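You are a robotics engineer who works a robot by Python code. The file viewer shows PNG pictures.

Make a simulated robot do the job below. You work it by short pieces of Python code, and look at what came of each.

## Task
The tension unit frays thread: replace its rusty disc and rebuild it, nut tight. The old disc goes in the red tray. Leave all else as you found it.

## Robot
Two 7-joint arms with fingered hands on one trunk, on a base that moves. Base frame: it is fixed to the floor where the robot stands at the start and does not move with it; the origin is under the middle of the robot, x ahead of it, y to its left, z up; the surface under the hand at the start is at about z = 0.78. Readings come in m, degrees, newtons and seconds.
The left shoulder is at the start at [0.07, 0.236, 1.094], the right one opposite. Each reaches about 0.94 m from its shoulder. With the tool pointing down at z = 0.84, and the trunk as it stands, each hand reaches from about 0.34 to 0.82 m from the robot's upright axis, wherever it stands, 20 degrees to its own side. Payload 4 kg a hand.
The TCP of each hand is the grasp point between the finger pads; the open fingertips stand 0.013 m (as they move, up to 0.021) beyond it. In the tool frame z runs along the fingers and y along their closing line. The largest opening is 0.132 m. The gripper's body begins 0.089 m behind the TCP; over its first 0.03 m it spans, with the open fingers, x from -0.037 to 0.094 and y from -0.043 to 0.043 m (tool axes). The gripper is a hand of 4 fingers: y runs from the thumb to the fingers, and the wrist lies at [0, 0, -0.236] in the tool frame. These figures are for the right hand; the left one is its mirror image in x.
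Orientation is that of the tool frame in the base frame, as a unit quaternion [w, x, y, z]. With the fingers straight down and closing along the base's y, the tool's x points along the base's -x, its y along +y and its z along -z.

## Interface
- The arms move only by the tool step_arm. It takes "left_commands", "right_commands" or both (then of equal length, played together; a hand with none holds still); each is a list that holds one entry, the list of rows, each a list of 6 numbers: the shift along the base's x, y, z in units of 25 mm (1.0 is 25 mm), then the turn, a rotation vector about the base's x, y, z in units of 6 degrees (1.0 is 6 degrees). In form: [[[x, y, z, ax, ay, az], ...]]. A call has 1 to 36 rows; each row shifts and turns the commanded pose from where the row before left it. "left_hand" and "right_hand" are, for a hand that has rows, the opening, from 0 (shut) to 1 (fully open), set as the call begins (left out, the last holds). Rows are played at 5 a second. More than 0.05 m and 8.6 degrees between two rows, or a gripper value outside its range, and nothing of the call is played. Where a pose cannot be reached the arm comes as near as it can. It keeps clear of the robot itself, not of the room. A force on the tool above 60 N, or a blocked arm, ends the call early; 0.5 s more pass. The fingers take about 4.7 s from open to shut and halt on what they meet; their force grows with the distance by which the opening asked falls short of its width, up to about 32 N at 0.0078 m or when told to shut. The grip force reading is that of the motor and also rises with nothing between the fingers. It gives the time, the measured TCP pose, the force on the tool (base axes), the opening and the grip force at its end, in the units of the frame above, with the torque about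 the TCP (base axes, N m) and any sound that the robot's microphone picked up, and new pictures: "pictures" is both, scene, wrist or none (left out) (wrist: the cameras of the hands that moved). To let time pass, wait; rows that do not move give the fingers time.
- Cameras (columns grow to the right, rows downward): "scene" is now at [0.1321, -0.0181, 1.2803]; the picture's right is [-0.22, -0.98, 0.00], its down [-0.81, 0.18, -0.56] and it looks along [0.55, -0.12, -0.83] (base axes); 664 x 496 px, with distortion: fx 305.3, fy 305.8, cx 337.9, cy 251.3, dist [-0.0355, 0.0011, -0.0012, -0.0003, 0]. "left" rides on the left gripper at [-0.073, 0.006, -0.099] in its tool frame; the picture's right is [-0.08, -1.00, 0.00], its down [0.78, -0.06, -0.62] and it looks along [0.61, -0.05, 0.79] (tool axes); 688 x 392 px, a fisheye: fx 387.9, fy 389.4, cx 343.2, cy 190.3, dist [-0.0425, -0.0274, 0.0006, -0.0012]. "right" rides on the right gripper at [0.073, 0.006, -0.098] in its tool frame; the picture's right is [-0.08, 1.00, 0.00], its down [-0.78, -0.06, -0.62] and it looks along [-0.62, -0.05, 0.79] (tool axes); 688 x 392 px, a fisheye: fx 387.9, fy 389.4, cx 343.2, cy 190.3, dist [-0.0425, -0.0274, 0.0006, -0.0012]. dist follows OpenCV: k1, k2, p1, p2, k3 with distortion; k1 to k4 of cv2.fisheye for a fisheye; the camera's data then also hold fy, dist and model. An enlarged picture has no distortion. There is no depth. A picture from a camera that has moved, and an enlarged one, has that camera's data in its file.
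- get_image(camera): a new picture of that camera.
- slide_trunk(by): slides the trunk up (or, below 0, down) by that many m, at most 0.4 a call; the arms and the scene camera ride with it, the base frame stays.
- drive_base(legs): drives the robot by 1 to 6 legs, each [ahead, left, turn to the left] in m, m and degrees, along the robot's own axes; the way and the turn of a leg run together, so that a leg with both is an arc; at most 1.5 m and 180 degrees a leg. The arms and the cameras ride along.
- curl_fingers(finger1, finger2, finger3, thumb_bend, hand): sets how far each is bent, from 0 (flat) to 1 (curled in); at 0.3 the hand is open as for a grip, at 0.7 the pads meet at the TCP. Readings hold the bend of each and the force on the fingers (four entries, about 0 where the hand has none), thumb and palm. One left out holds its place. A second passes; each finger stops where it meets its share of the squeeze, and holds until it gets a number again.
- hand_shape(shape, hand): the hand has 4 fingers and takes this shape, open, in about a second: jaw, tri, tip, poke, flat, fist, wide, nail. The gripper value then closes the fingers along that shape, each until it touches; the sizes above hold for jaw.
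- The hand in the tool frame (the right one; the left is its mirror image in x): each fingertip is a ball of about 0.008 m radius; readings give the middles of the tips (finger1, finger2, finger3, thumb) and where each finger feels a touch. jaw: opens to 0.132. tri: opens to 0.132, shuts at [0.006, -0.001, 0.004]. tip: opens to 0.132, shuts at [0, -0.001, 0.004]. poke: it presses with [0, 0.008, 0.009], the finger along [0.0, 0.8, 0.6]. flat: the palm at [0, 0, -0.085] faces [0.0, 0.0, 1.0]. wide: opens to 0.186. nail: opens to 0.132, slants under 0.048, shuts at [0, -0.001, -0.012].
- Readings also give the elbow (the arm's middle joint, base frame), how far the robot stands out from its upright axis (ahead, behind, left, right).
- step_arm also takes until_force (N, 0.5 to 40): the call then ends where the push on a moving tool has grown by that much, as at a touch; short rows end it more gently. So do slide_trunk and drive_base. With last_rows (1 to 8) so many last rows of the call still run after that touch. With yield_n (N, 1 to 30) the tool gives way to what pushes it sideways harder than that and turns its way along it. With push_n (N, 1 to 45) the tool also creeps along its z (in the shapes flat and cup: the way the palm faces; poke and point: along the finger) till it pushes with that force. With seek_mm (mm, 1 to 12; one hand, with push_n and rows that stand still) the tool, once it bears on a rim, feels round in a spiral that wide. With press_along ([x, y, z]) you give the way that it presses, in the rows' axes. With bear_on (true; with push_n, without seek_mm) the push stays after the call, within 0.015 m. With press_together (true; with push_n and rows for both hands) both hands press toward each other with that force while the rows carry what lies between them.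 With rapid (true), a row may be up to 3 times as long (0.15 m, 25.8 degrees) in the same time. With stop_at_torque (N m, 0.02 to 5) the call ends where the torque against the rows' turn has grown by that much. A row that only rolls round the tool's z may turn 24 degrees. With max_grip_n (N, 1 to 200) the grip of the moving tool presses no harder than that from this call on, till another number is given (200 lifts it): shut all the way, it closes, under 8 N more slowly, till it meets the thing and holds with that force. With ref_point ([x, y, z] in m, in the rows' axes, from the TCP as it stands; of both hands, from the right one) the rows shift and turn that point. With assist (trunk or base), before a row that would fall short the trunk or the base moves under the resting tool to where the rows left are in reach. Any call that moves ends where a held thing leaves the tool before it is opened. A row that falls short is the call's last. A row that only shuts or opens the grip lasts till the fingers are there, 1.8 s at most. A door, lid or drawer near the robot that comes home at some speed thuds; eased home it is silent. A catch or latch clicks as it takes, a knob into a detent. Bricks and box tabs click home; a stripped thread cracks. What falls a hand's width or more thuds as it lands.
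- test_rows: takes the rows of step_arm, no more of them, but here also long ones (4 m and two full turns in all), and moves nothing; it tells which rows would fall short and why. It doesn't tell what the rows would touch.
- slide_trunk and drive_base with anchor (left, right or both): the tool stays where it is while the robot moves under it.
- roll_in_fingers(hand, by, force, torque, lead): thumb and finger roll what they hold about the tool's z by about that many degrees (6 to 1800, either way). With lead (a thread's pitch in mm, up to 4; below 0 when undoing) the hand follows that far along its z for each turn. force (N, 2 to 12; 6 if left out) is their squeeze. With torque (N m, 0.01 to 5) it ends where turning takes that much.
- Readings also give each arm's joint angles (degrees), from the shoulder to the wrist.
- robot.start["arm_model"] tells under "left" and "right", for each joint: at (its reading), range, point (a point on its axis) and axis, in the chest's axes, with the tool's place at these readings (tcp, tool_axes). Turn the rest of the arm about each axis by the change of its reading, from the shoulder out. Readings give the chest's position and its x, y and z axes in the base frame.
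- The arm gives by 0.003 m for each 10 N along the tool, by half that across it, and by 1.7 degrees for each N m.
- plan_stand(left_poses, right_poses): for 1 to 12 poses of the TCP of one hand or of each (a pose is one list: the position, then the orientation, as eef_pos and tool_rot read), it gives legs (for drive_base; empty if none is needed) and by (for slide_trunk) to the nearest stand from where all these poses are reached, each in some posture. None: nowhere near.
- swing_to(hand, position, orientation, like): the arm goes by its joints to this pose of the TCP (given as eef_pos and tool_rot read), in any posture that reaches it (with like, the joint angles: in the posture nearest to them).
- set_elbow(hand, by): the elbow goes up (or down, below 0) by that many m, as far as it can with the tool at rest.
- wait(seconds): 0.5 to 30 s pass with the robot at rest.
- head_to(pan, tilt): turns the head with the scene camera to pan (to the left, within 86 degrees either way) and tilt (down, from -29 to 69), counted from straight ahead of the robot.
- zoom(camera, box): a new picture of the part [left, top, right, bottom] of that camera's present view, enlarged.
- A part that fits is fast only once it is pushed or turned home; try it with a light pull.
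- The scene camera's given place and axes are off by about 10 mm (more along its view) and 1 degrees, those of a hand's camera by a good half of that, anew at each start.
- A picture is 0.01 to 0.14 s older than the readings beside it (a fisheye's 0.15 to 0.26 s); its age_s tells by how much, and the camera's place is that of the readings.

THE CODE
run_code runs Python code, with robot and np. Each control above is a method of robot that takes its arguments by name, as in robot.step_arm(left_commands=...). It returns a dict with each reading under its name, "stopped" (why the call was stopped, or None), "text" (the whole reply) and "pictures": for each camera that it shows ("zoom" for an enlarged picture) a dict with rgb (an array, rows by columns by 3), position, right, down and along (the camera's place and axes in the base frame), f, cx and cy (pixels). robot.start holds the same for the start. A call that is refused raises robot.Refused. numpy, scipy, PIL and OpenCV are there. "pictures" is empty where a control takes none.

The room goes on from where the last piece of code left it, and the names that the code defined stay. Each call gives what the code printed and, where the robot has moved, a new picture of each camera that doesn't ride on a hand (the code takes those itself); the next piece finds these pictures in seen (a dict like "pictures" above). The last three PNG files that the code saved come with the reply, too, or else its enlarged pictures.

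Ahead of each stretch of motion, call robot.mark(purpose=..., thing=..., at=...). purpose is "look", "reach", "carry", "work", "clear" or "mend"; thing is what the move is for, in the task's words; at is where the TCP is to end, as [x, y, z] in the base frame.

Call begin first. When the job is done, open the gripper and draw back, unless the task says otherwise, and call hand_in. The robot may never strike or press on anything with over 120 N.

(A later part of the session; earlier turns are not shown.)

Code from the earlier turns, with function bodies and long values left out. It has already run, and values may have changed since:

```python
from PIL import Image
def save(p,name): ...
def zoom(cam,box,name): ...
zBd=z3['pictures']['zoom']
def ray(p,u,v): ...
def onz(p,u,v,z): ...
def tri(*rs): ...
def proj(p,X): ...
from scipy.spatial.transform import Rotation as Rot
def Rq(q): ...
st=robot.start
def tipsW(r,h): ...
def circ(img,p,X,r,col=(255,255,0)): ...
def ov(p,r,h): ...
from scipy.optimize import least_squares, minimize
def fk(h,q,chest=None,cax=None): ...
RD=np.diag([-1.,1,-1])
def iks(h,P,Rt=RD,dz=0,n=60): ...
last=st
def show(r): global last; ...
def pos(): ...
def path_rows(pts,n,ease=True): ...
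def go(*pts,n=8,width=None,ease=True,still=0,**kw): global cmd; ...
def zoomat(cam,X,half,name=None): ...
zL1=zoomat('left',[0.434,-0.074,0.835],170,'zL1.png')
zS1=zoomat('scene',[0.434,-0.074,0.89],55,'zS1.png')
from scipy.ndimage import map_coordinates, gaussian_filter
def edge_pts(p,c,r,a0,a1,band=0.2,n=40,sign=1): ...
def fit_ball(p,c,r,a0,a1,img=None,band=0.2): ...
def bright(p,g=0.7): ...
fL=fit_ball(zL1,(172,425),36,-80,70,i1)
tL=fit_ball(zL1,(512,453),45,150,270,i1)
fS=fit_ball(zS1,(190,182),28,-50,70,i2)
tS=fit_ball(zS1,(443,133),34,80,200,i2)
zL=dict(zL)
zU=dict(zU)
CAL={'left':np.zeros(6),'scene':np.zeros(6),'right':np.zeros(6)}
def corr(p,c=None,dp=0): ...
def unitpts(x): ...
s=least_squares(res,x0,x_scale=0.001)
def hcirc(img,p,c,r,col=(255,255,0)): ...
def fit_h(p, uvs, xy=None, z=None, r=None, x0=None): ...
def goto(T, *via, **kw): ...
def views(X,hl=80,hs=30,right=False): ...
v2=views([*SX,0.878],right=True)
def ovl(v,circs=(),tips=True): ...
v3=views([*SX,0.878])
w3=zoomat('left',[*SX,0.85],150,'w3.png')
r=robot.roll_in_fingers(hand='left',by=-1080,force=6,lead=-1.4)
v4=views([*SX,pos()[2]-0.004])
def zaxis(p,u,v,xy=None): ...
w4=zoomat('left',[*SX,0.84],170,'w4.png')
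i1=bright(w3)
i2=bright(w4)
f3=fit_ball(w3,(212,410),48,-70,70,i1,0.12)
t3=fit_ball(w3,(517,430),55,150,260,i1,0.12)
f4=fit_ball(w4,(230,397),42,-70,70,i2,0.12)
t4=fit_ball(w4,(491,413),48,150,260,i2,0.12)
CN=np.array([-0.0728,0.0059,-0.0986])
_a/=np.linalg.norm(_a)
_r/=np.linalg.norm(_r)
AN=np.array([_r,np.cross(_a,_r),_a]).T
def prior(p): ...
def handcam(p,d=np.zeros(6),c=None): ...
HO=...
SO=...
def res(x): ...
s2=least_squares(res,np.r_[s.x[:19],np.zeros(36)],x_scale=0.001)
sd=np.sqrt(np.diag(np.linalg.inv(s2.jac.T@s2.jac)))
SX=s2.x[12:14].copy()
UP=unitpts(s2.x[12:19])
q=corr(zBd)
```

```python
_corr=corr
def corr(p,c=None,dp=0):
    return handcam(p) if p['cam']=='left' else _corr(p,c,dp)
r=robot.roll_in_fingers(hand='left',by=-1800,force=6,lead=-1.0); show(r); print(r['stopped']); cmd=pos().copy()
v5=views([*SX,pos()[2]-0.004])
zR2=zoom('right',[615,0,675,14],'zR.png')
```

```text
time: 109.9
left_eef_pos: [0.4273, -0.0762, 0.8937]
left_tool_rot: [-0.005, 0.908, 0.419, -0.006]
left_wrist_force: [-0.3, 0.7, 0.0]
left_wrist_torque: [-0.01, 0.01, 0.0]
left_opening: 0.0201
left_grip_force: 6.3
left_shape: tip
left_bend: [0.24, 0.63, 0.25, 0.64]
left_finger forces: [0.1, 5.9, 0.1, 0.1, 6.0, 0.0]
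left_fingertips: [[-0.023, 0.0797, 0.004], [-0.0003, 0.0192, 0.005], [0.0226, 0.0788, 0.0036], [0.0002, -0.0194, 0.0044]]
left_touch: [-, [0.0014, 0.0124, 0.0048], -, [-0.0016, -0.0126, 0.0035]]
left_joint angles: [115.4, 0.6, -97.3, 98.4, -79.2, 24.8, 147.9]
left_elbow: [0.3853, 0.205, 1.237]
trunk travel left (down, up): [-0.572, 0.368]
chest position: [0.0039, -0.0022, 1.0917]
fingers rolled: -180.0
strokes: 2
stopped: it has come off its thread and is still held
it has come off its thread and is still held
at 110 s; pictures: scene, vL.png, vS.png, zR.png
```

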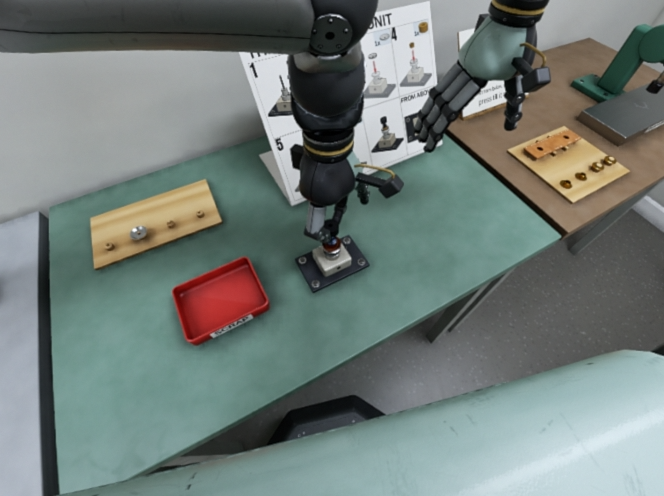

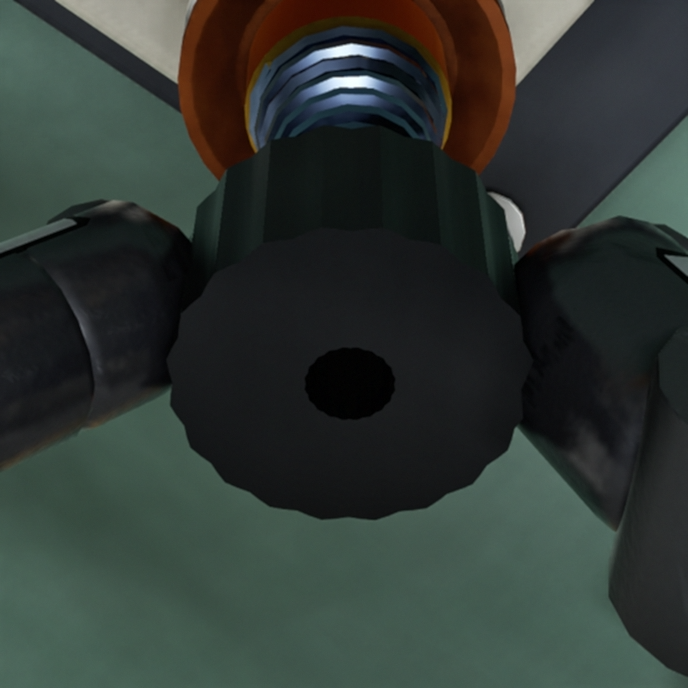

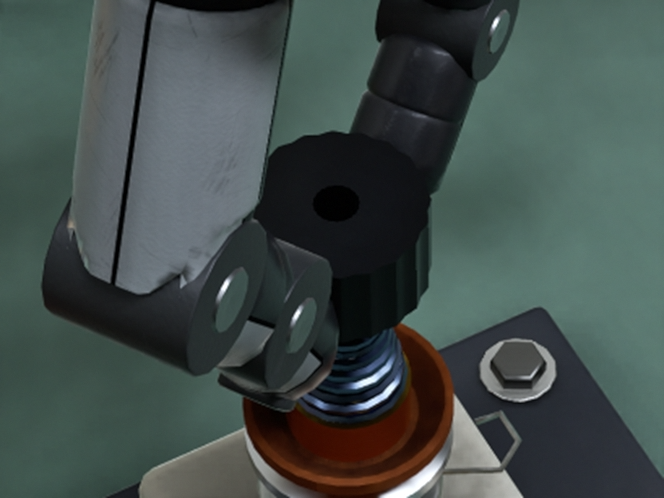

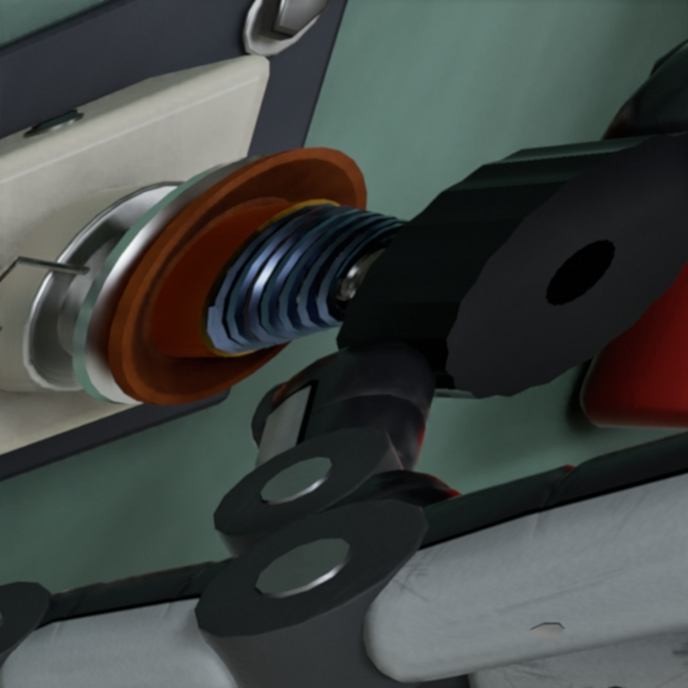

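```python
def Ryaw(deg): return Rot.from_euler('z',deg,degrees=True).as_matrix()@RD
def Rnow(): return Rq(last['left_tool_rot'])
def mkrows(start,pts,n,R=None,R0=None,ease=True,rot_span=(0.2,0.95)):
    rows=np.array(path_rows([start]+list(pts),n,ease))
    if R is not None:
        rv=np.degrees(Rot.from_matrix(R@(Rnow() if R0 is None else R0).T).as_rotvec())/6
        t=np.clip((np.linspace(0,1,n+1)-rot_span[0])/(rot_span[1]-rot_span[0]),0,1); w=np.diff(0.5-0.5*np.cos(np.pi*t))
        rows[:,3:]=np.outer(w,rv)
    return rows.tolist()
def mv(*pts,n=8,R=None,R0=None,start=None,width=None,ease=True,still=0,pre=0,test=False,rot_span=(0.2,0.95),**kw):
    global cmd
    rows=[[0]*6]*pre+mkrows(pos() if start is None else start,pts,n,R,R0,ease,rot_span)+[[0]*6]*still
    if test: 
        t=robot.test_rows(left_commands=[rows])['text']; print(t); 
        if 'every row is in reach' not in t: raise RuntimeError('reach')
    if width is not None: kw['left_hand']=float(np.clip(width/0.132,0,1))
    r=robot.step_arm(left_commands=[rows],**kw); show(r); cmd=np.array(pts[-1],float); print('stopped',r['stopped'],'aim',cmd); return r
q=corr(zBd); PG=[onz(q,*uv,0.81) for uv in [(121,327),(253,282),(379,238),(499,196)]]
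p0=pos(); H=np.r_[PG[0][:2],0.843]
robot.mark(purpose='carry',thing='nut to a free peg',at=[float(H[0]),float(H[1]),0.815])
mv(p0+[0,0,0.035],H+[-0.01,-0.03,0.06],H,n=24,R=Ryaw(255),width=0,max_grip_n=6,test=True)
w6=zoomat('left',PG[0],190,'w6.png')
v6=views(H+[0,0,-0.02],hl=100,hs=35)
```

```text
every row is in reach
left fingertips at the last pose, as now bent (base frame): [[0.615, 0.291, 0.838], [0.562, 0.329, 0.836], [0.626, 0.336, 0.838], [0.525, 0.339, 0.837]]
time: 115.6
left_eef_pos: [0.5446, 0.3341, 0.8412]
left_tool_rot: [0.001, 0.794, 0.608, 0.0]
left_wrist_force: [-0.4, -0.1, -0.1]
left_wrist_torque: [-0.01, 0.01, 0.0]
left_opening: 0.0201
left_grip_force: 6.3
left_shape: tip
left_bend: [0.24, 0.63, 0.25, 0.64]
left_finger forces: [0.0, 5.9, 0.0, 0.0, 6.0, 0.1]
left_fingertips: [[-0.023, 0.0797, 0.004], [-0.0003, 0.0192, 0.005], [0.0226, 0.0788, 0.0036], [0.0002, -0.0194, 0.0044]]
left_touch: [-, [0.0005, 0.0135, 0.0052], -, [-0.0012, -0.0129, 0.0044]]
left_joint angles: [124.5, 46.2, -131.3, 98.5, -71.6, 20.5, 122.1]
left_elbow: [0.2926, 0.4687, 1.2214]
left joints allow a turn about the tool's z of: [290.0, -50.0]
trunk travel left (down, up): [-0.572, 0.368]
chest position: [0.0031, 0.001, 1.0933]
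stopped None aim [0.5454 0.3357 0.843 ]
at 116 s; pictures: scene, w6.png, vL.png, vS.png
```

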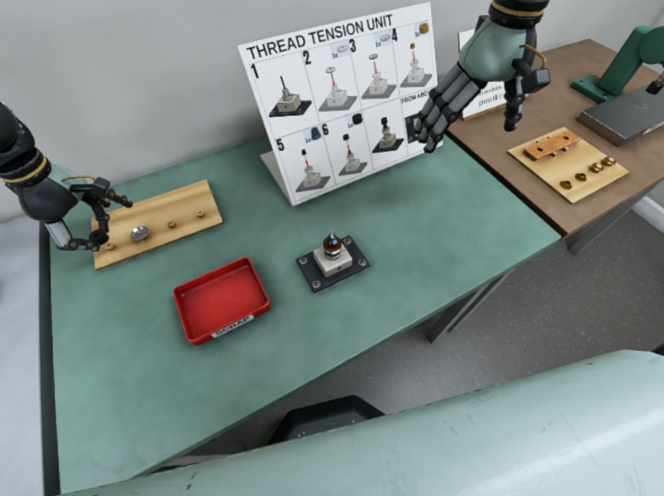

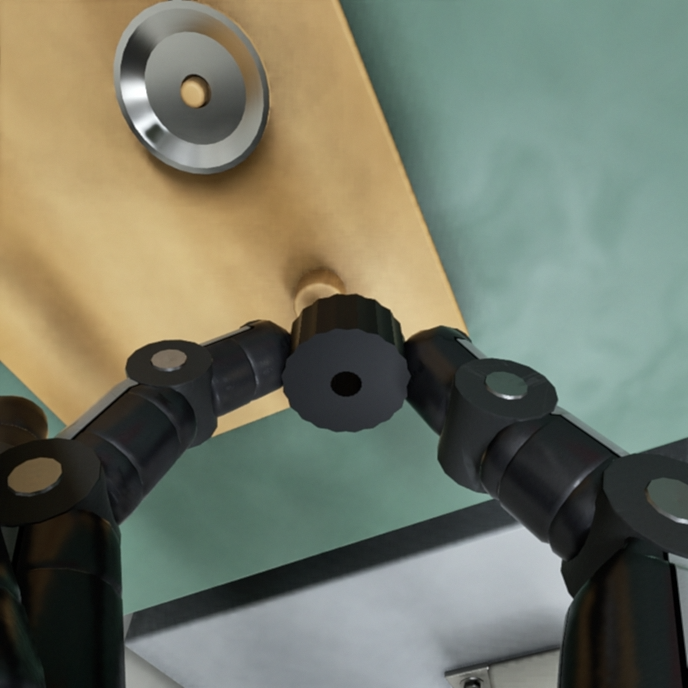

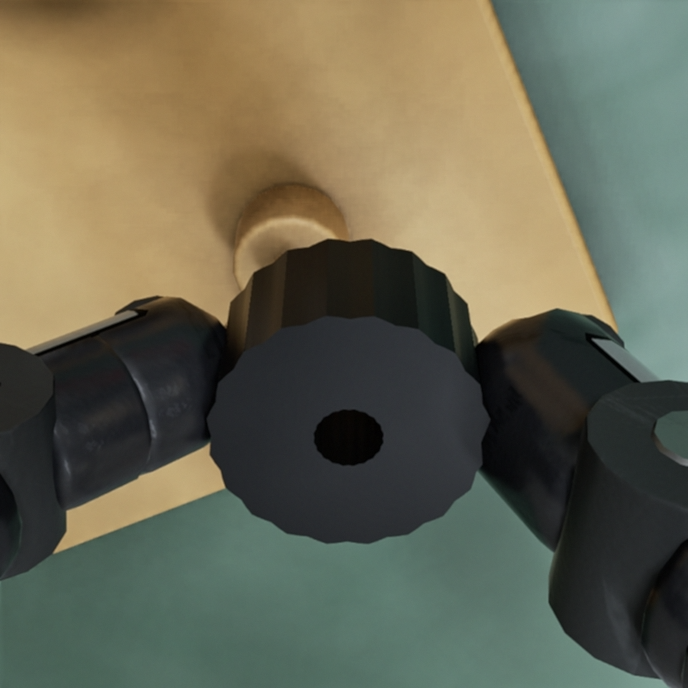

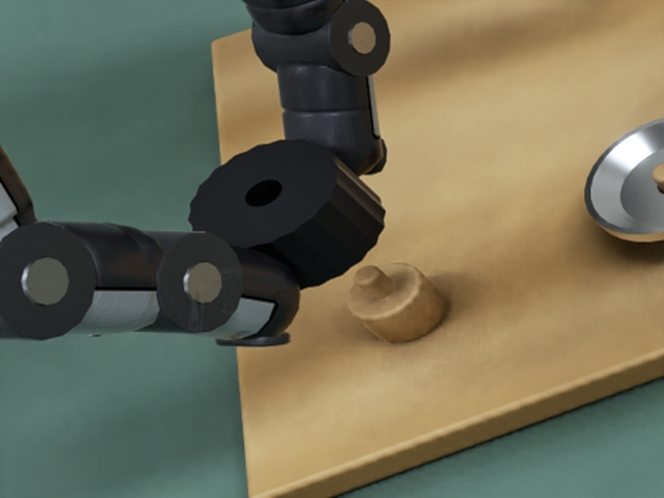

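```python
d6=zoomat('left',PG[1]+[0.004,0,-0.005],70,'d6.png')
b6=zoomat('scene',(PG[0]+PG[1])/2+[0.007,0.012,0.01],34,'b6.png')
c6=zoomat('scene',(PG[2]+PG[3])/2+[0.007,0.003,0.0],30,'c6.png')
```

```text
at 116 s; pictures: d6.png, b6.png, c6.png
```

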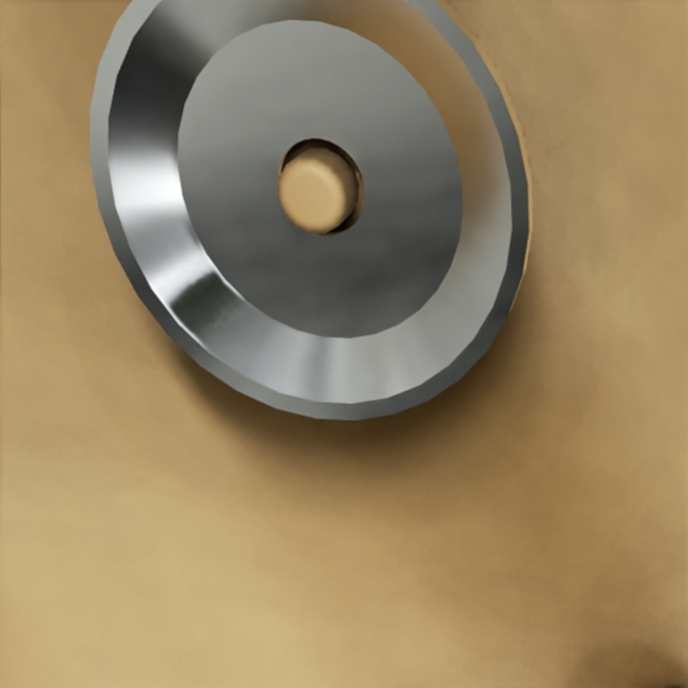

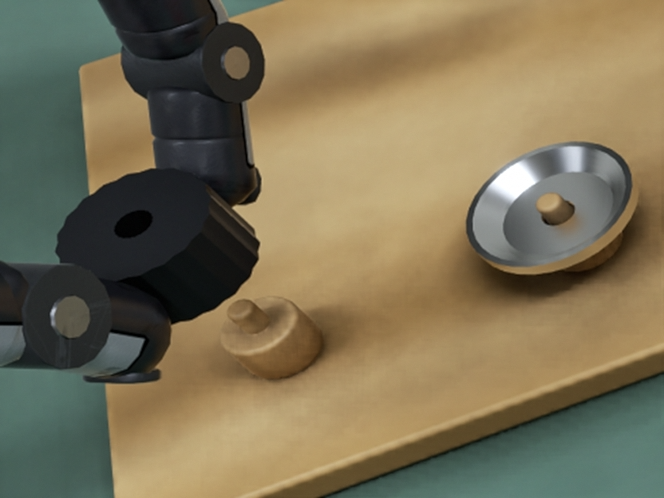

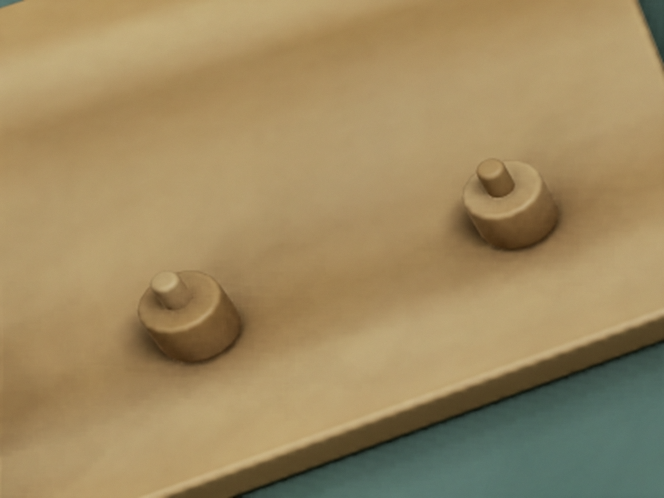

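```python
a=corr(d6); b=corr(b6); c=corr(c6); aL=corr(v6[0])
print('pin2',tri(ray(a,314,194),ray(b,549.5,202)))
print('nut top',tri(ray(aL,349,437.5),ray(b,133,224)), 'tcp',aL['P'])
print('disc by size',fit_h(a,[(90,140),(340,420),(528,215),(135,0),(436,0),(173,338),(490,352)],r=0.0164,x0=np.r_[0.565,0.28,0.80,0.016]))
print('disc inner',fit_h(a,[(178,150),(300,20),(463,205),(342,338)],z=0.799))
NE=[(208,430),(490,423),(333,317),(370,317),(329,542),(375,543),(247,513),(454,510)]
print('nut by size',fit_h(aL,NE,r=0.01375,x0=np.r_[0.545,0.334,0.844,0.0137]))
print('ped top',fit_h(aL,[(234,262),(245,233),(290,215),(325,225),(268,219)],z=0.797))
print('ped bot',fit_h(aL,[(237,222),(260,192),(293,183),(330,196),(346,228)],z=0.788))
for z in (0.802,0.805):
    print(onz(b,241,309,z),onz(b,549.5,202,z),onz(c,165,282,z),onz(c,490,168,z))
print('disc scene',fit_h(b,[(466,228),(632,180),(585,141),(515,267)],r=0.0164,x0=np.r_[0.565,0.28,0.80,0.016]))
```

```text
pin2 (array([0.5673, 0.2824, 0.8037]), [0.0015265909238399563, 0.0015265909238400418])
nut top (array([0.5458, 0.3385, 0.8394]), [0.00040420522913169944, 0.00040420522913178953]) tcp [0.5448 0.3345 0.8405]
disc by size (array([0.5681, 0.2813, 0.8048, 0.0164]), np.float64(0.18))
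disc inner (array([0.5688, 0.2815, 0.799 , 0.0111]), np.float64(0.01))
nut by size (array([0.5452, 0.3351, 0.8435, 0.0138]), np.float64(0.28))
ped top (array([0.5537, 0.3403, 0.797 , 0.0075]), np.float64(0.11))
ped bot (array([0.5538, 0.3401, 0.788 , 0.0075]), np.float64(0.16))
[0.5528 0.3429 0.802 ] [0.5678 0.2846 0.802 ] [0.5827 0.2262 0.802 ] [0.5981 0.1679 0.802 ]
[0.5501 0.3407 0.805 ] [0.5651 0.2827 0.805 ] [0.5799 0.2247 0.805 ] [0.5951 0.1668 0.805 ]
disc scene (array([0.5624, 0.2811, 0.8076, 0.0164]), np.float64(0.09))
at 116 s; pictures: none, as the robot has not moved
```

```python
PEG={1:np.array([0.5535,0.3396]),2:np.array([0.5683,0.2814]),3:np.array([0.5832,0.2230]),4:np.array([0.5986,0.1648])}
mv([0.5525,0.3387,0.829],[0.5531,0.3390,0.8205],start=aL['P'],n=5)
w7=zoomat('left',np.r_[PEG[1],0.79]+[0,-0.01,0],190,'w6.png')
v7=views(np.r_[PEG[1],0.812],hl=100,hs=30)
ovl([w7,v7[1]],[([0.5681,0.2813,0.8048],0.0164),([*PEG[1],0.8235],0.0137)],tips=False)
```

```text
time: 116.9
left_eef_pos: [0.5523, 0.3379, 0.8202]
left_tool_rot: [0.001, 0.794, 0.608, 0.0]
left_wrist_force: [-0.6, 0.5, 0.7]
left_wrist_torque: [0.0, -0.01, -0.01]
left_opening: 0.0201
left_grip_force: 6.0
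left_shape: tip
left_bend: [0.24, 0.63, 0.25, 0.64]
left_finger forces: [0.0, 6.0, 0.0, 0.1, 6.0, 0.0]
left_fingertips: [[-0.023, 0.0797, 0.004], [-0.0003, 0.0192, 0.005], [0.0226, 0.0788, 0.0036], [0.0002, -0.0194, 0.0044]]
left_touch: [-, [0.0018, 0.0128, 0.0049], -, [-0.0009, -0.0127, 0.0033]]
left_joint angles: [121.7, 45.6, -131.6, 96.1, -69.8, 19.5, 121.0]
left_elbow: [0.3024, 0.4675, 1.2113]
left joints allow a turn about the tool's z of: [290.0, -50.0]
trunk travel left (down, up): [-0.572, 0.368]
chest position: [0.0032, 0.001, 1.0933]
stopped None aim [0.5531 0.339  0.8205]
at 117 s; pictures: scene, vL.png, vS.png, ov.png
```

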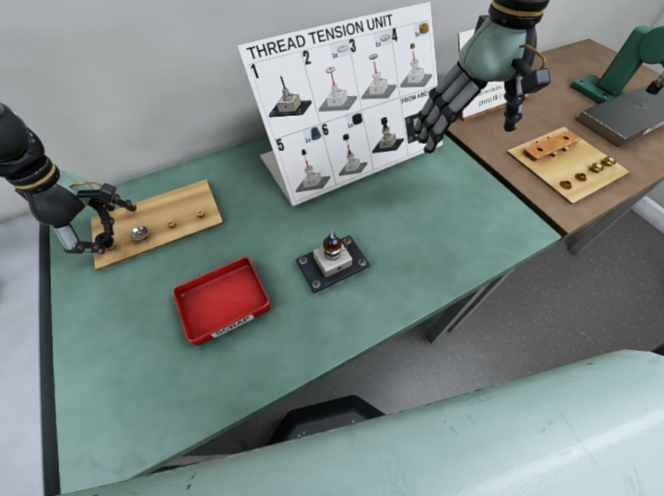

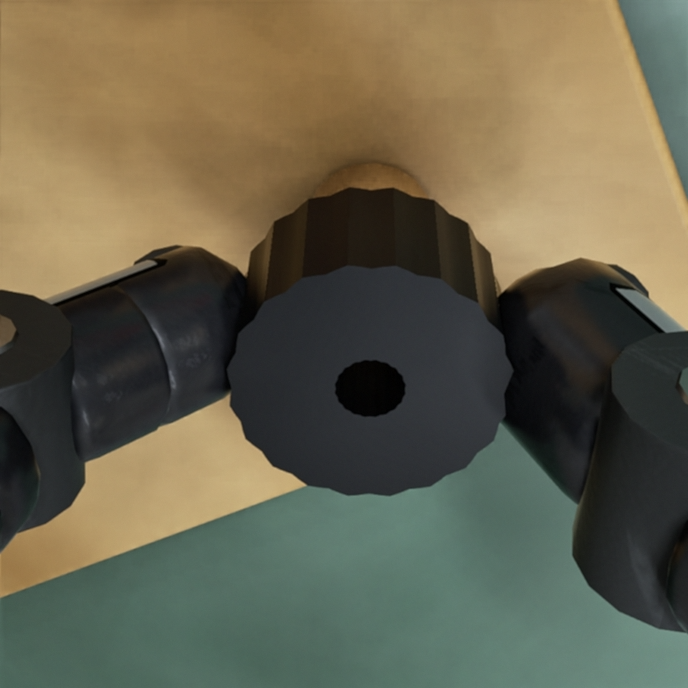

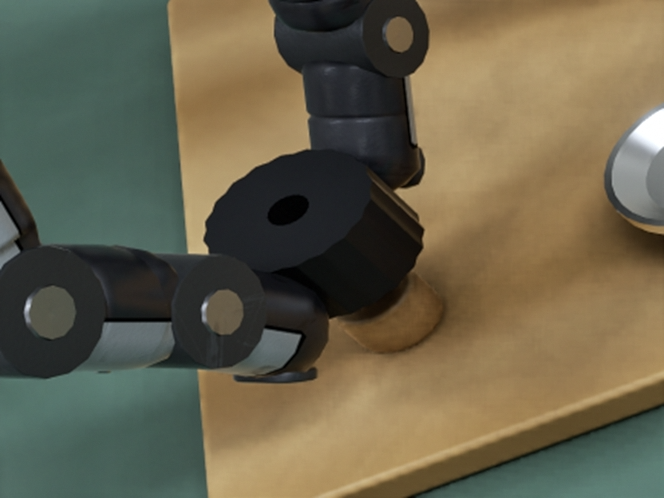

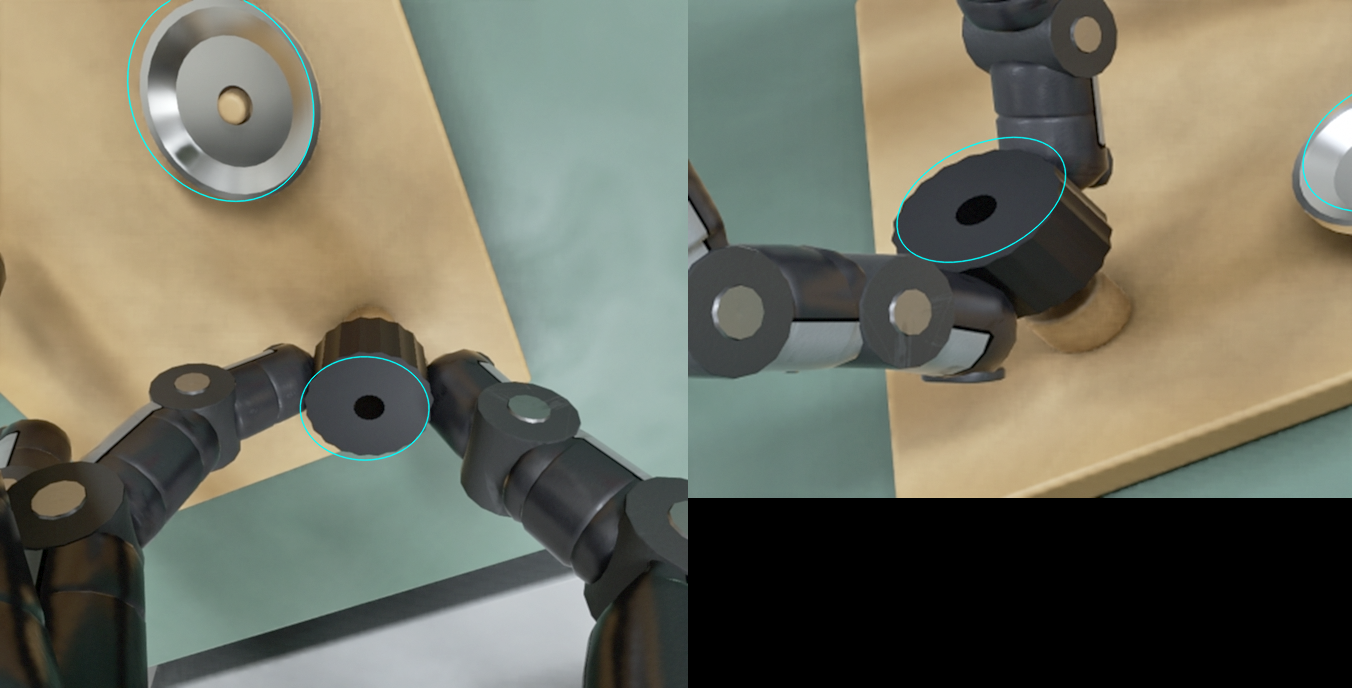

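```python
a7=corr(w7); print(a7['P'])
print('disc',fit_h(a7,[(139,80),(245,198),(319,115),(189,0),(243,0),(170,160),(300,170)],r=0.0164,x0=np.r_[0.565,0.28,0.80,0.016]))
print('pin',onz(a7,233,107,0.805),onz(corr(d6),314,194,0.805))
a7=corr(v7[0])
print('ped bot',fit_h(a7,[(316,192),(340,169),(372,161),(405,170),(428,194)],z=0.788,r=0.0075), 'nut',onz(a7,370,388,a7['P'][2]+0.003))
b7=corr(v7[1]);b6_=corr(v6[1])
pb7=fit_h(b7,[(443,310),(425,342),(393,353),(370,349),(439,328)],z=0.786,r=0.0075)[0]; pb6=fit_h(b6_,[(447,303),(430,333),(400,343),(375,338),(443,320)],z=0.786,r=0.0075)[0]
print(pb7,pb6,onz(b6_,366,275,0.803),onz(b7,288,210,0.8215),onz(b6_,264,192,0.8415))
```

```text
[0.5518 0.3386 0.8201]
disc (array([0.5674, 0.282 , 0.8007, 0.0164]), np.float64(0.18))
pin [0.5661 0.2817 0.805 ] [0.5679 0.2811 0.805 ]
ped bot (array([0.5522, 0.3401, 0.788 , 0.0075]), np.float64(0.08)) nut [0.5523 0.339  0.8231]
[0.5533 0.3433 0.786  0.0075] [0.5531 0.3437 0.786  0.0075] [0.5519 0.3424 0.803 ] [0.5528 0.3415 0.8215] [0.5442 0.3371 0.8415]
at 117 s; pictures: none, as the robot has not moved
```

```python
def rel(steps,**kw):
    rows=[[float(x)/25 for x in s_]+[0,0,0] for s_ in steps]
    if 'width' in kw: kw['left_hand']=float(np.clip(kw.pop('width')/0.132,0,1))
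    r=robot.step_arm(left_commands=[rows],**kw); show(r); print('stopped',r['stopped']); return r
rel([(0,1.1,-1)]+[(0,0,-1.5)]*8,until_force=3)
v8=views(np.r_[PEG[1],0.808],hl=100,hs=30)
```

```text
time: 118.9
left_eef_pos: [0.5528, 0.3394, 0.8102]
left_tool_rot: [0.001, 0.794, 0.608, 0.0]
left_wrist_force: [-0.4, 1.7, 2.7]
left_wrist_torque: [0.04, -0.04, -0.01]
left_opening: 0.0202
left_grip_force: 6.6
left_shape: tip
left_bend: [0.24, 0.64, 0.25, 0.64]
left_finger forces: [0.1, 6.4, 0.1, 0.1, 6.4, 0.1]
left_fingertips: [[-0.023, 0.0797, 0.004], [-0.0003, 0.0192, 0.005], [0.0226, 0.0788, 0.0036], [0.0002, -0.0194, 0.0044]]
left_touch: [-, [0.0019, 0.0134, 0.0052], -, [-0.001, -0.0132, 0.0039]]
left_joint angles: [120.4, 45.8, -131.6, 96.0, -68.9, 18.5, 121.1]
left_elbow: [0.3038, 0.4712, 1.2079]
left joints allow a turn about the tool's z of: [290.0, -50.0]
trunk travel left (down, up): [-0.572, 0.368]
chest position: [0.003, 0.001, 1.0934]
stopped None
at 119 s; pictures: scene, vL.png, vS.png
```

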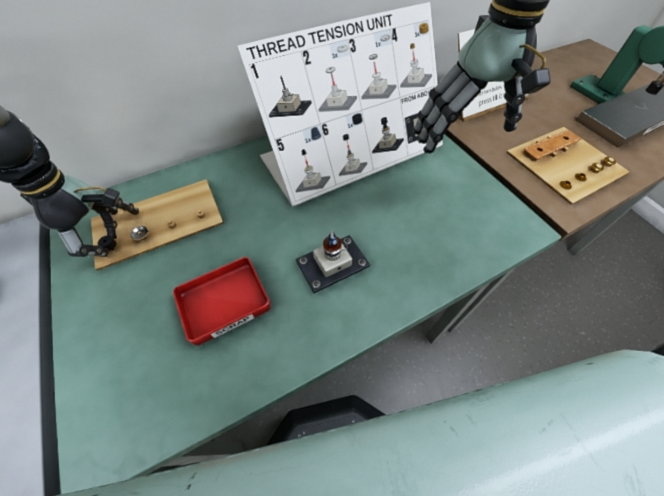

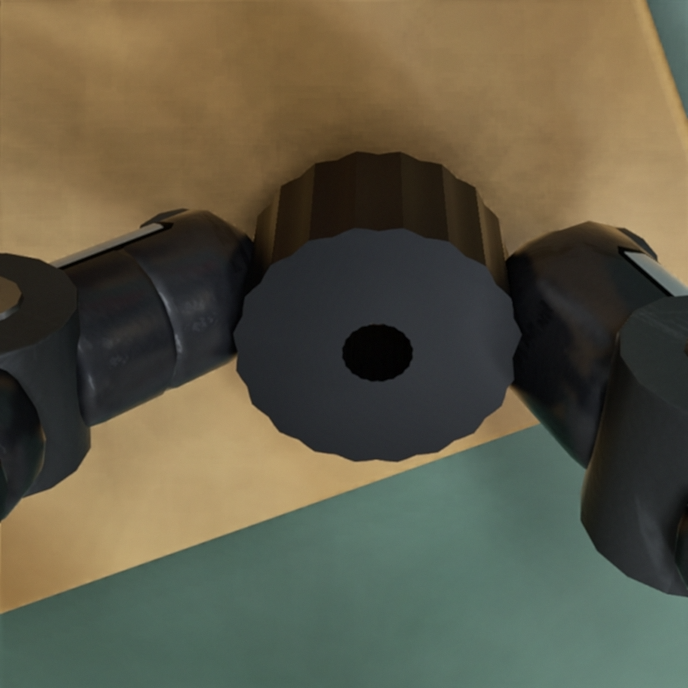

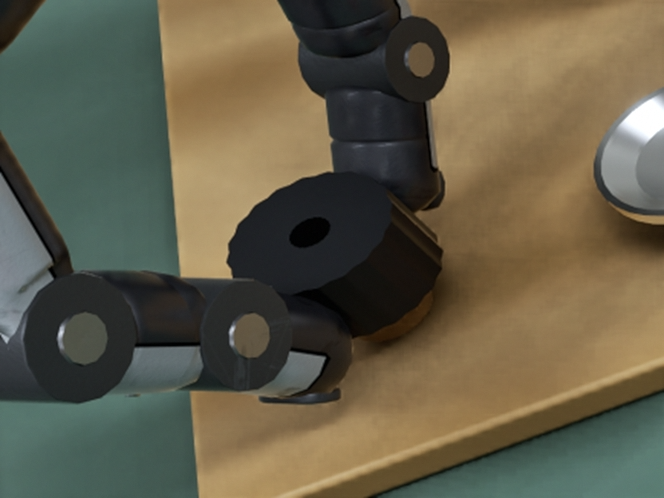

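```python
print([k for k in last.keys()])
ax=onz(b6_,366,275,0.803)[:2]
print('nut top',zaxis(v8[1],310,232,ax))
ax4=onz(c,490,168,0.803)[:2]
print('ped top',fit_h(c,[(464,200),(494,218),(540,182),(512,161),(525,205)],xy=ax4,x0=np.r_[ax4,0.797,0.0075]))
print('ped bot',fit_h(c,[(557,212),(545,237),(514,249),(490,245)],xy=ax4,r=0.0075,x0=np.r_[ax4,0.787,0.0075]))
print(corr(v8[0])['P'])
sp=zoomat('scene',[SX[0]+0.007,SX[1]+0.003,0.864],27,'sp.png')
zR2=zoom('right',[615,0,675,14],'zR.png')
```

```text
['stopped', 'text', 'time', 'left_eef_pos', 'left_tool_rot', 'left_wrist_force', 'left_wrist_torque', 'left_opening', 'left_grip_force', 'left_shape', 'left_bend', 'left_finger forces', 'left_fingertips', 'left_touch', 'left_joint angles', 'left_elbow', 'right_eef_pos', 'right_tool_rot', 'right_wrist_force', 'right_wrist_torque', 'right_opening', 'right_grip_force', 'right_shape', 'right_bend', 'right_finger forces', 'right_fingertips', 'right_joint angles', 'right_elbow', "left joints allow a turn about the tool's z of", 'trunk travel left (down, up)', 'robot x, y, heading', 'stands out', 'chest position', 'chest axes', 'head pan, tilt', 'pictures']
nut top (array([0.5522, 0.3421, 0.8121]), [0.00039416869136301943, 0.0003941686913630215])
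ped top (array([0.5971, 0.1676, 0.797 , 0.0071]), np.float64(0.29))
ped bot (array([0.5971, 0.1676, 0.788 , 0.0075]), np.float64(0.38))
[0.5518 0.3396 0.8099]
at 119 s; pictures: sp.png, zR.png
```

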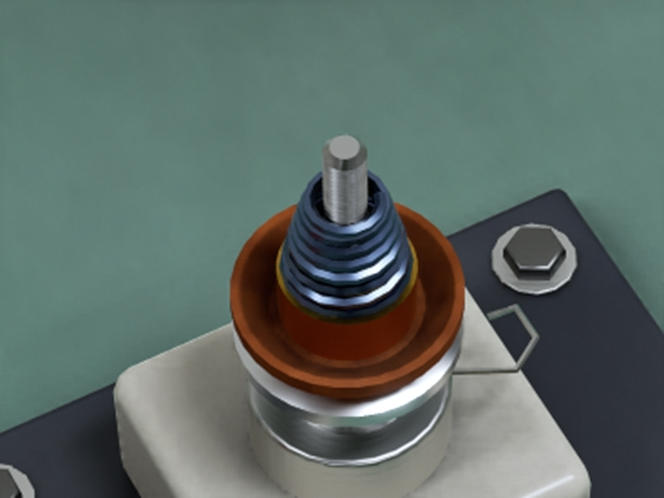

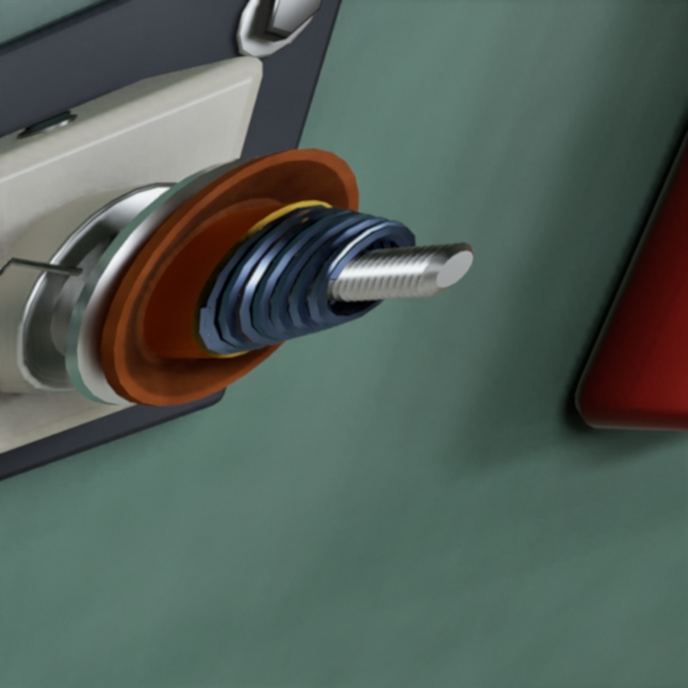

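```python
NUTPOSE=np.array([0.5520,0.3397,0.8100])
robot.mark(purpose='clear',thing='nut',at=[0.552,0.339,0.84])
mv(pos()+[0,0,0.03],n=4,pre=3,width=0.034)
robot.mark(purpose='reach',thing='spring of the tension unit',at=[float(SX[0]),float(SX[1]),0.8685])
p0=pos(); H=np.r_[SX,0.876]+[-0.0006,-0.0012,-0.001]
mv(p0+[-0.015,-0.05,0.075],H+[0.0,0.0,0.06],H,n=22,R=Ryaw(220),width=0.029,test=True)
w9=zoomat('left',[*SX,0.835],190,'w.png')
v9=views([*SX,0.868],hl=90,hs=28)
```

```text
time: 121.7
left_eef_pos: [0.5533, 0.3376, 0.8377]
left_tool_rot: [0.001, 0.794, 0.608, 0.0]
left_wrist_force: [-0.1, 1.3, -0.5]
left_wrist_torque: [0.03, 0.01, 0.02]
left_opening: 0.0322
left_grip_force: 0.2
left_shape: tip
left_bend: [0.02, 0.6, 0.02, 0.6]
left_finger forces: [0.0, 0.0, 0.1, 0.0, 0.0, 0.1]
left_fingertips: [[-0.0231, 0.1021, -0.0124], [-0.0002, 0.0248, 0.0059], [0.0228, 0.1014, -0.0108], [-0.0003, -0.0272, 0.0035]]
left_joint angles: [123.0, 45.7, -130.4, 95.8, -72.1, 20.6, 120.3]
left_elbow: [0.2994, 0.4671, 1.2178]
left joints allow a turn about the tool's z of: [290.0, -50.0]
trunk travel left (down, up): [-0.572, 0.368]
chest position: [0.0031, 0.001, 1.0933]
stopped None aim [0.5528 0.3394 0.8402]
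every row is in reach
left fingertips at the last pose, as now bent (base frame): [[0.473, -0.169, 0.888], [0.441, -0.095, 0.869], [0.507, -0.138, 0.887], [0.407, -0.056, 0.871]]
time: 127.0
left_eef_pos: [0.4246, -0.0764, 0.8759]
left_tool_rot: [0.0, 0.939, 0.343, 0.001]
left_wrist_force: [0.4, -0.5, -0.7]
left_wrist_torque: [-0.03, -0.01, 0.02]
left_opening: 0.0275
left_grip_force: 0.1
left_shape: tip
left_bend: [0.02, 0.61, 0.02, 0.62]
left_finger forces: [0.0, 0.0, 0.0, 0.0, 0.1, 0.0]
left_fingertips: [[-0.0237, 0.1009, -0.011], [0.0, 0.0231, 0.0049], [0.0227, 0.1003, -0.0096], [0.0001, -0.0252, 0.0039]]
left_joint angles: [122.6, -0.7, -107.4, 102.2, -65.5, 27.9, 144.3]
left_elbow: [0.3661, 0.1992, 1.2702]
left joints allow a turn about the tool's z of: [230.0, -30.0]
trunk travel left (down, up): [-0.572, 0.368]
chest position: [0.0029, -0.0008, 1.0927]
stopped None aim [ 0.4255 -0.0781  0.875 ]
at 127 s; pictures: scene, w.png, vL.png, vS.png
```

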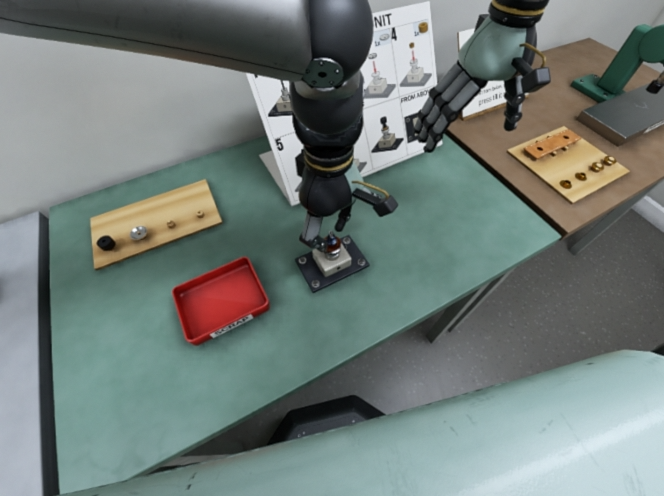

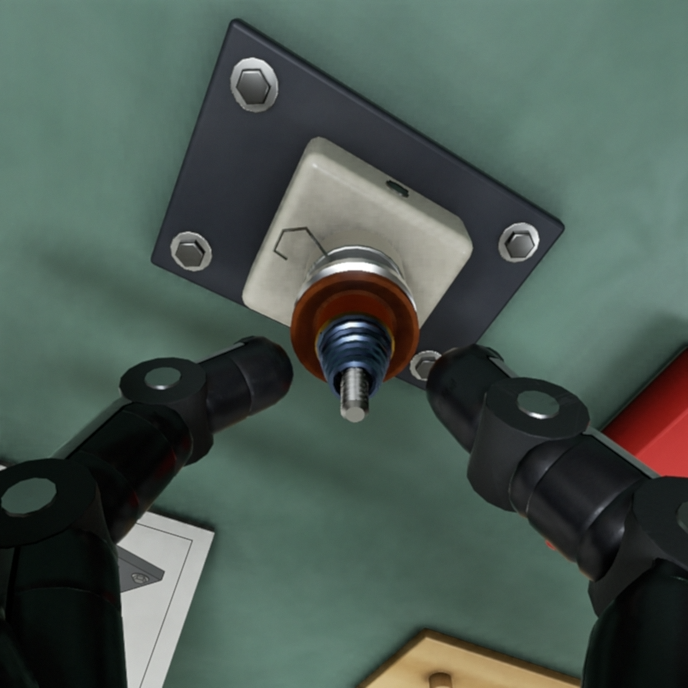

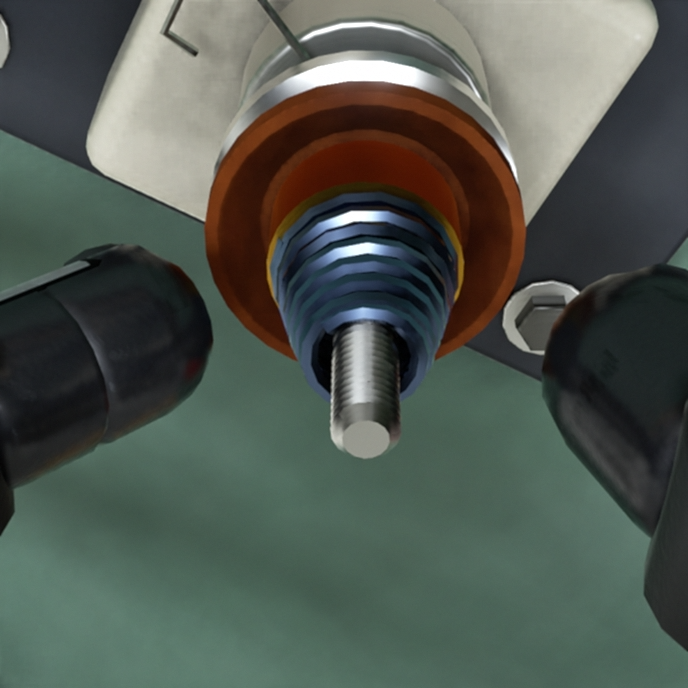

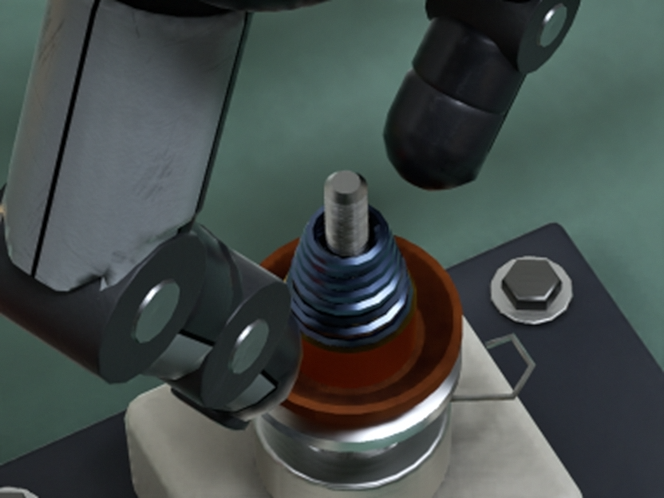

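```python
def projN(q,X):
    X=np.asarray(X)-q['position']; z=X@q['along']; return q['f']*(X@q['right'])/z+q['cx'],q['f']*(X@q['down'])/z+q['cy']
def washer(q,c,zw=0.7890):
    g=gaussian_filter(np.array(q['rgb'],float).mean(2),0.6); E=[]
    for a in np.linspace(0,6.283,48,endpoint=False):
        s_=np.linspace(0.004,0.0095,56); X=np.c_[c[0]+s_*np.cos(a),c[1]+s_*np.sin(a),np.full(56,zw)]; u,v=projN(q,X)
        if u.min()<0 or v.min()<0 or u.max()>g.shape[1]-1 or v.max()>g.shape[0]-1: continue
        val=map_coordinates(g,[v,u],order=1); d=-np.gradient(val); i=np.argmax(d)
        if d[i]>8: E.append(X[i,:2])
    if len(E)<36: return None
    E=np.array(E); ss=least_squares(lambda x:(np.linalg.norm(E-x[:2],axis=1)-x[2])/0.0001,[c[0],c[1],0.0066],loss='cauchy',x_scale=0.001)
    if (np.abs(ss.fun)<3).sum()<30: return None
    return ss.x
for j in (0,2,3):
    q=handcam(HO[j][0],s2.x[25+6*j:31+6*j])
    print([None if (w:=washer(q,P)) is None else np.r_[w[:2]-P[:2],w[2]].round(4) for P in UP[:4]])
def locate(p,extra=()):
    d=np.zeros(6)
    for it in range(2):
        q=handcam(p,d); ob=[]
        for P in UP[:4]:
            w=washer(q,P)
            if w is not None: ob.append((p,np.r_[P[:2],0.789],proj(q,np.r_[w[:2],0.789])))
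        ob+=list(extra)
        def f(d): return np.r_[np.concatenate([(proj(handcam(pp,d),X)-uv)/0.6 for pp,X,uv in ob]),d[:3]/0.0006,d[3:]/0.0015]
        ss=least_squares(f,d,x_scale=0.001); d=ss.x
    q=handcam(p,d); print('n',len(ob),'cost',round(ss.cost,1),'P',q['P'],'d',d,'z axis',q['R'][:,2]); return d,q
d9,q9=locate(w9)
a=handcam(v9[0],d9)
print('stud top',tri(ray(a,365.5,440),(np.r_[SX,0],np.array([0,0,1.]))))
print('disc',fit_h(a,[(205,235),(525,235),(365,93),(297,360),(437,358)],z=0.848))
print('sleeve',fit_h(a,[(267,262),(465,260),(366,184)],z=0.8548,r=0.01))
print('spring top',fit_h(a,[(302,368),(430,368),(366,312)],z=0.869,r=0.006))
b=corr(sp); print(zaxis(sp,344,148),zaxis(sp,345,200))
ovl([v9[0],sp],[([*SX,0.869],0.006),([*SX,0.8548],0.01),([*SX,0.848],0.0164),([*SX,0.8455],0.0164),([*SX,0.8385],0.0164)],tips=False)
```

```text
[array([-0.0006, -0.    ,  0.0067]), None, array([-0.0008, -0.0001,  0.0066]), array([-0.0011, -0.0002,  0.0067])]
[array([0.0005, 0.0001, 0.0069]), array([0.0003, 0.0001, 0.0068]), array([0.0004, 0.0001, 0.0068]), array([0.0002, 0.0001, 0.0068])]
[None, array([0.0004, 0.0004, 0.0068]), array([0.0004, 0.0002, 0.0069]), array([0.0001, 0.0002, 0.0067])]
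n 3 cost 5.1 P [ 0.4243 -0.0772  0.8755] d [-0.0007 -0.0016 -0.0003 -0.0009  0.0004  0.0006] z axis [ 0.0007  0.0004 -1.    ]
stud top (array([ 0.4261, -0.0769,  0.8817]), [4.842567264017396e-06, 4.8425672639943425e-06])
disc (array([ 0.4264, -0.0766,  0.848 ,  0.0165]), np.float64(0.04))
sleeve (array([ 0.4261, -0.0767,  0.8548,  0.01  ]), np.float64(0.09))
spring top (array([ 0.4271, -0.0758,  0.869 ,  0.006 ]), np.float64(0.1))
(array([ 0.4261, -0.0768,  0.8817]), [6.95764294459805e-05, 6.957642944598287e-05]) (array([ 0.4261, -0.0768,  0.87  ]), [6.831481702262014e-05, 6.831481702267473e-05])
at 127 s; pictures: ov.png
```

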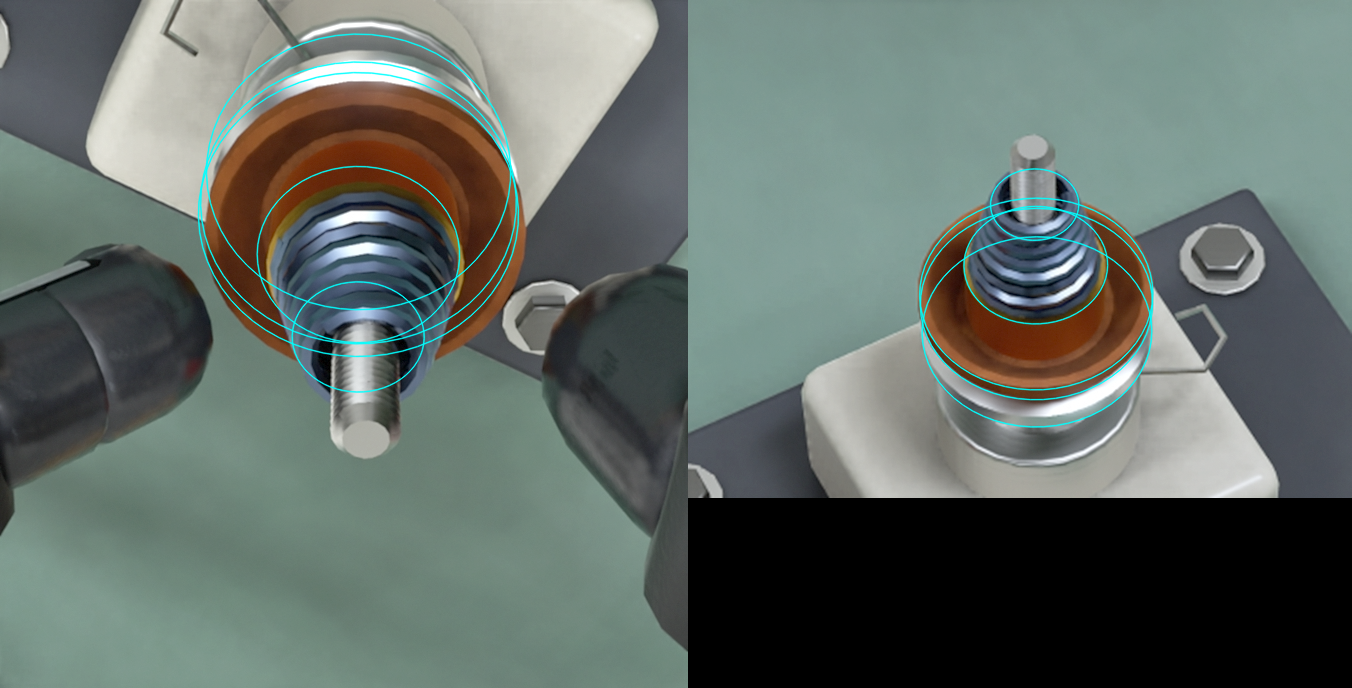

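```python
ZW=0.7896
washer.__defaults__=(ZW,)
ST=np.r_[SX,0.8817]
def locate(p,extra=()):
    d=np.zeros(6)
    for it in range(2):
        q=handcam(p,d); ob=[]
        for P in UP[:4]:
            w=washer(q,P)
            if w is not None: ob.append((p,np.r_[P[:2],ZW],proj(q,np.r_[w[:2],ZW])))
        ob+=list(extra)
        def f(d): return np.r_[np.concatenate([(proj(handcam(pp,d),X)-uv)/(pp['f']/900) for pp,X,uv in ob]),d[:3]/0.0006,d[3:]/0.0015]
        ss=least_squares(f,d,x_scale=0.001); d=ss.x
    q=handcam(p,d); print('n',len(ob),'cost',round(ss.cost,1),'P',q['P'],'d',d,'z axis',q['R'][:,2]); return d,q
d9,q9=locate(w9,[(v9[0],ST,np.array([365.5,440]))])
mv(np.r_[SX,0.8685],start=q9['P'],n=3)
rel([(0,0,0)]*3,width=0,max_grip_n=4)
w10=zoomat('left',[*SX,0.835],190,'w.png'); d10,q10=locate(w10)
v10=views([*SX,0.866],hl=90,hs=28)
zR2=zoom('right',[615,0,675,14],'zR.png')
```

```text
n 4 cost 5.9 P [ 0.4243 -0.0773  0.8756] d [-0.0007 -0.0016 -0.0002 -0.0004 -0.0003  0.0008] z axis [ 0.0013  0.0009 -1.    ]
time: 128.1
left_eef_pos: [0.4268, -0.0742, 0.8678]
left_tool_rot: [0.0, 0.939, 0.343, 0.001]
left_wrist_force: [1.6, 0.7, 0.1]
left_wrist_torque: [-0.01, 0.02, 0.04]
left_opening: 0.0275
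left_grip_force: 0.2
left_shape: tip
left_bend: [0.02, 0.61, 0.02, 0.62]
left_finger forces: [0.1, 0.1, 0.0, 0.1, 0.0, 0.0]
left_fingertips: [[-0.0237, 0.1009, -0.011], [0.0, 0.0231, 0.0049], [0.0227, 0.1003, -0.0096], [0.0001, -0.0252, 0.0039]]
left_joint angles: [121.7, -0.6, -108.0, 102.5, -65.2, 26.9, 144.2]
left_elbow: [0.3723, 0.2015, 1.2695]
left joints allow a turn about the tool's z of: [230.0, -30.0]
trunk travel left (down, up): [-0.572, 0.368]
chest position: [0.0028, -0.0008, 1.0927]
stopped None aim [ 0.4261 -0.0769  0.8685]
time: 130.0
left_eef_pos: [0.4269, -0.0746, 0.8678]
left_tool_rot: [0.0, 0.939, 0.343, 0.001]
left_wrist_force: [1.0, -1.5, -0.6]
left_mean force: [0.52, -0.38, 0.07]
left_wrist_torque: [0.01, -0.04, 0.02]
left_opening: 0.0104
left_grip_force: 4.2
left_shape: tip
left_bend: [0.11, 0.66, 0.16, 0.67]
left_finger forces: [0.0, 4.7, 0.0, 0.0, 3.4, 0.0]
left_fingertips: [[-0.0222, 0.0928, -0.004], [-0.0006, 0.0143, 0.0061], [0.0226, 0.0889, -0.0012], [0.0002, -0.0149, 0.0039]]
left_touch: [-, [0.0001, 0.0093, 0.0057], -, [0.0001, -0.007, 0.0055]]
left_joint angles: [121.7, -0.6, -108.0, 102.5, -65.2, 26.9, 144.2]
left_elbow: [0.3723, 0.2015, 1.2695]
left joints allow a turn about the tool's z of: [230.0, -30.0]
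trunk travel left (down, up): [-0.572, 0.368]
chest position: [0.003, -0.0009, 1.0927]
stopped None
n 3 cost 1.2 P [ 0.4263 -0.0741  0.868 ] d [-0.0003 -0.0001  0.0003 -0.0001  0.0002  0.001 ] z axis [ 0.0008  0.0009 -1.    ]
at 130 s; pictures: scene, vL.png, vS.png, zR.png
```

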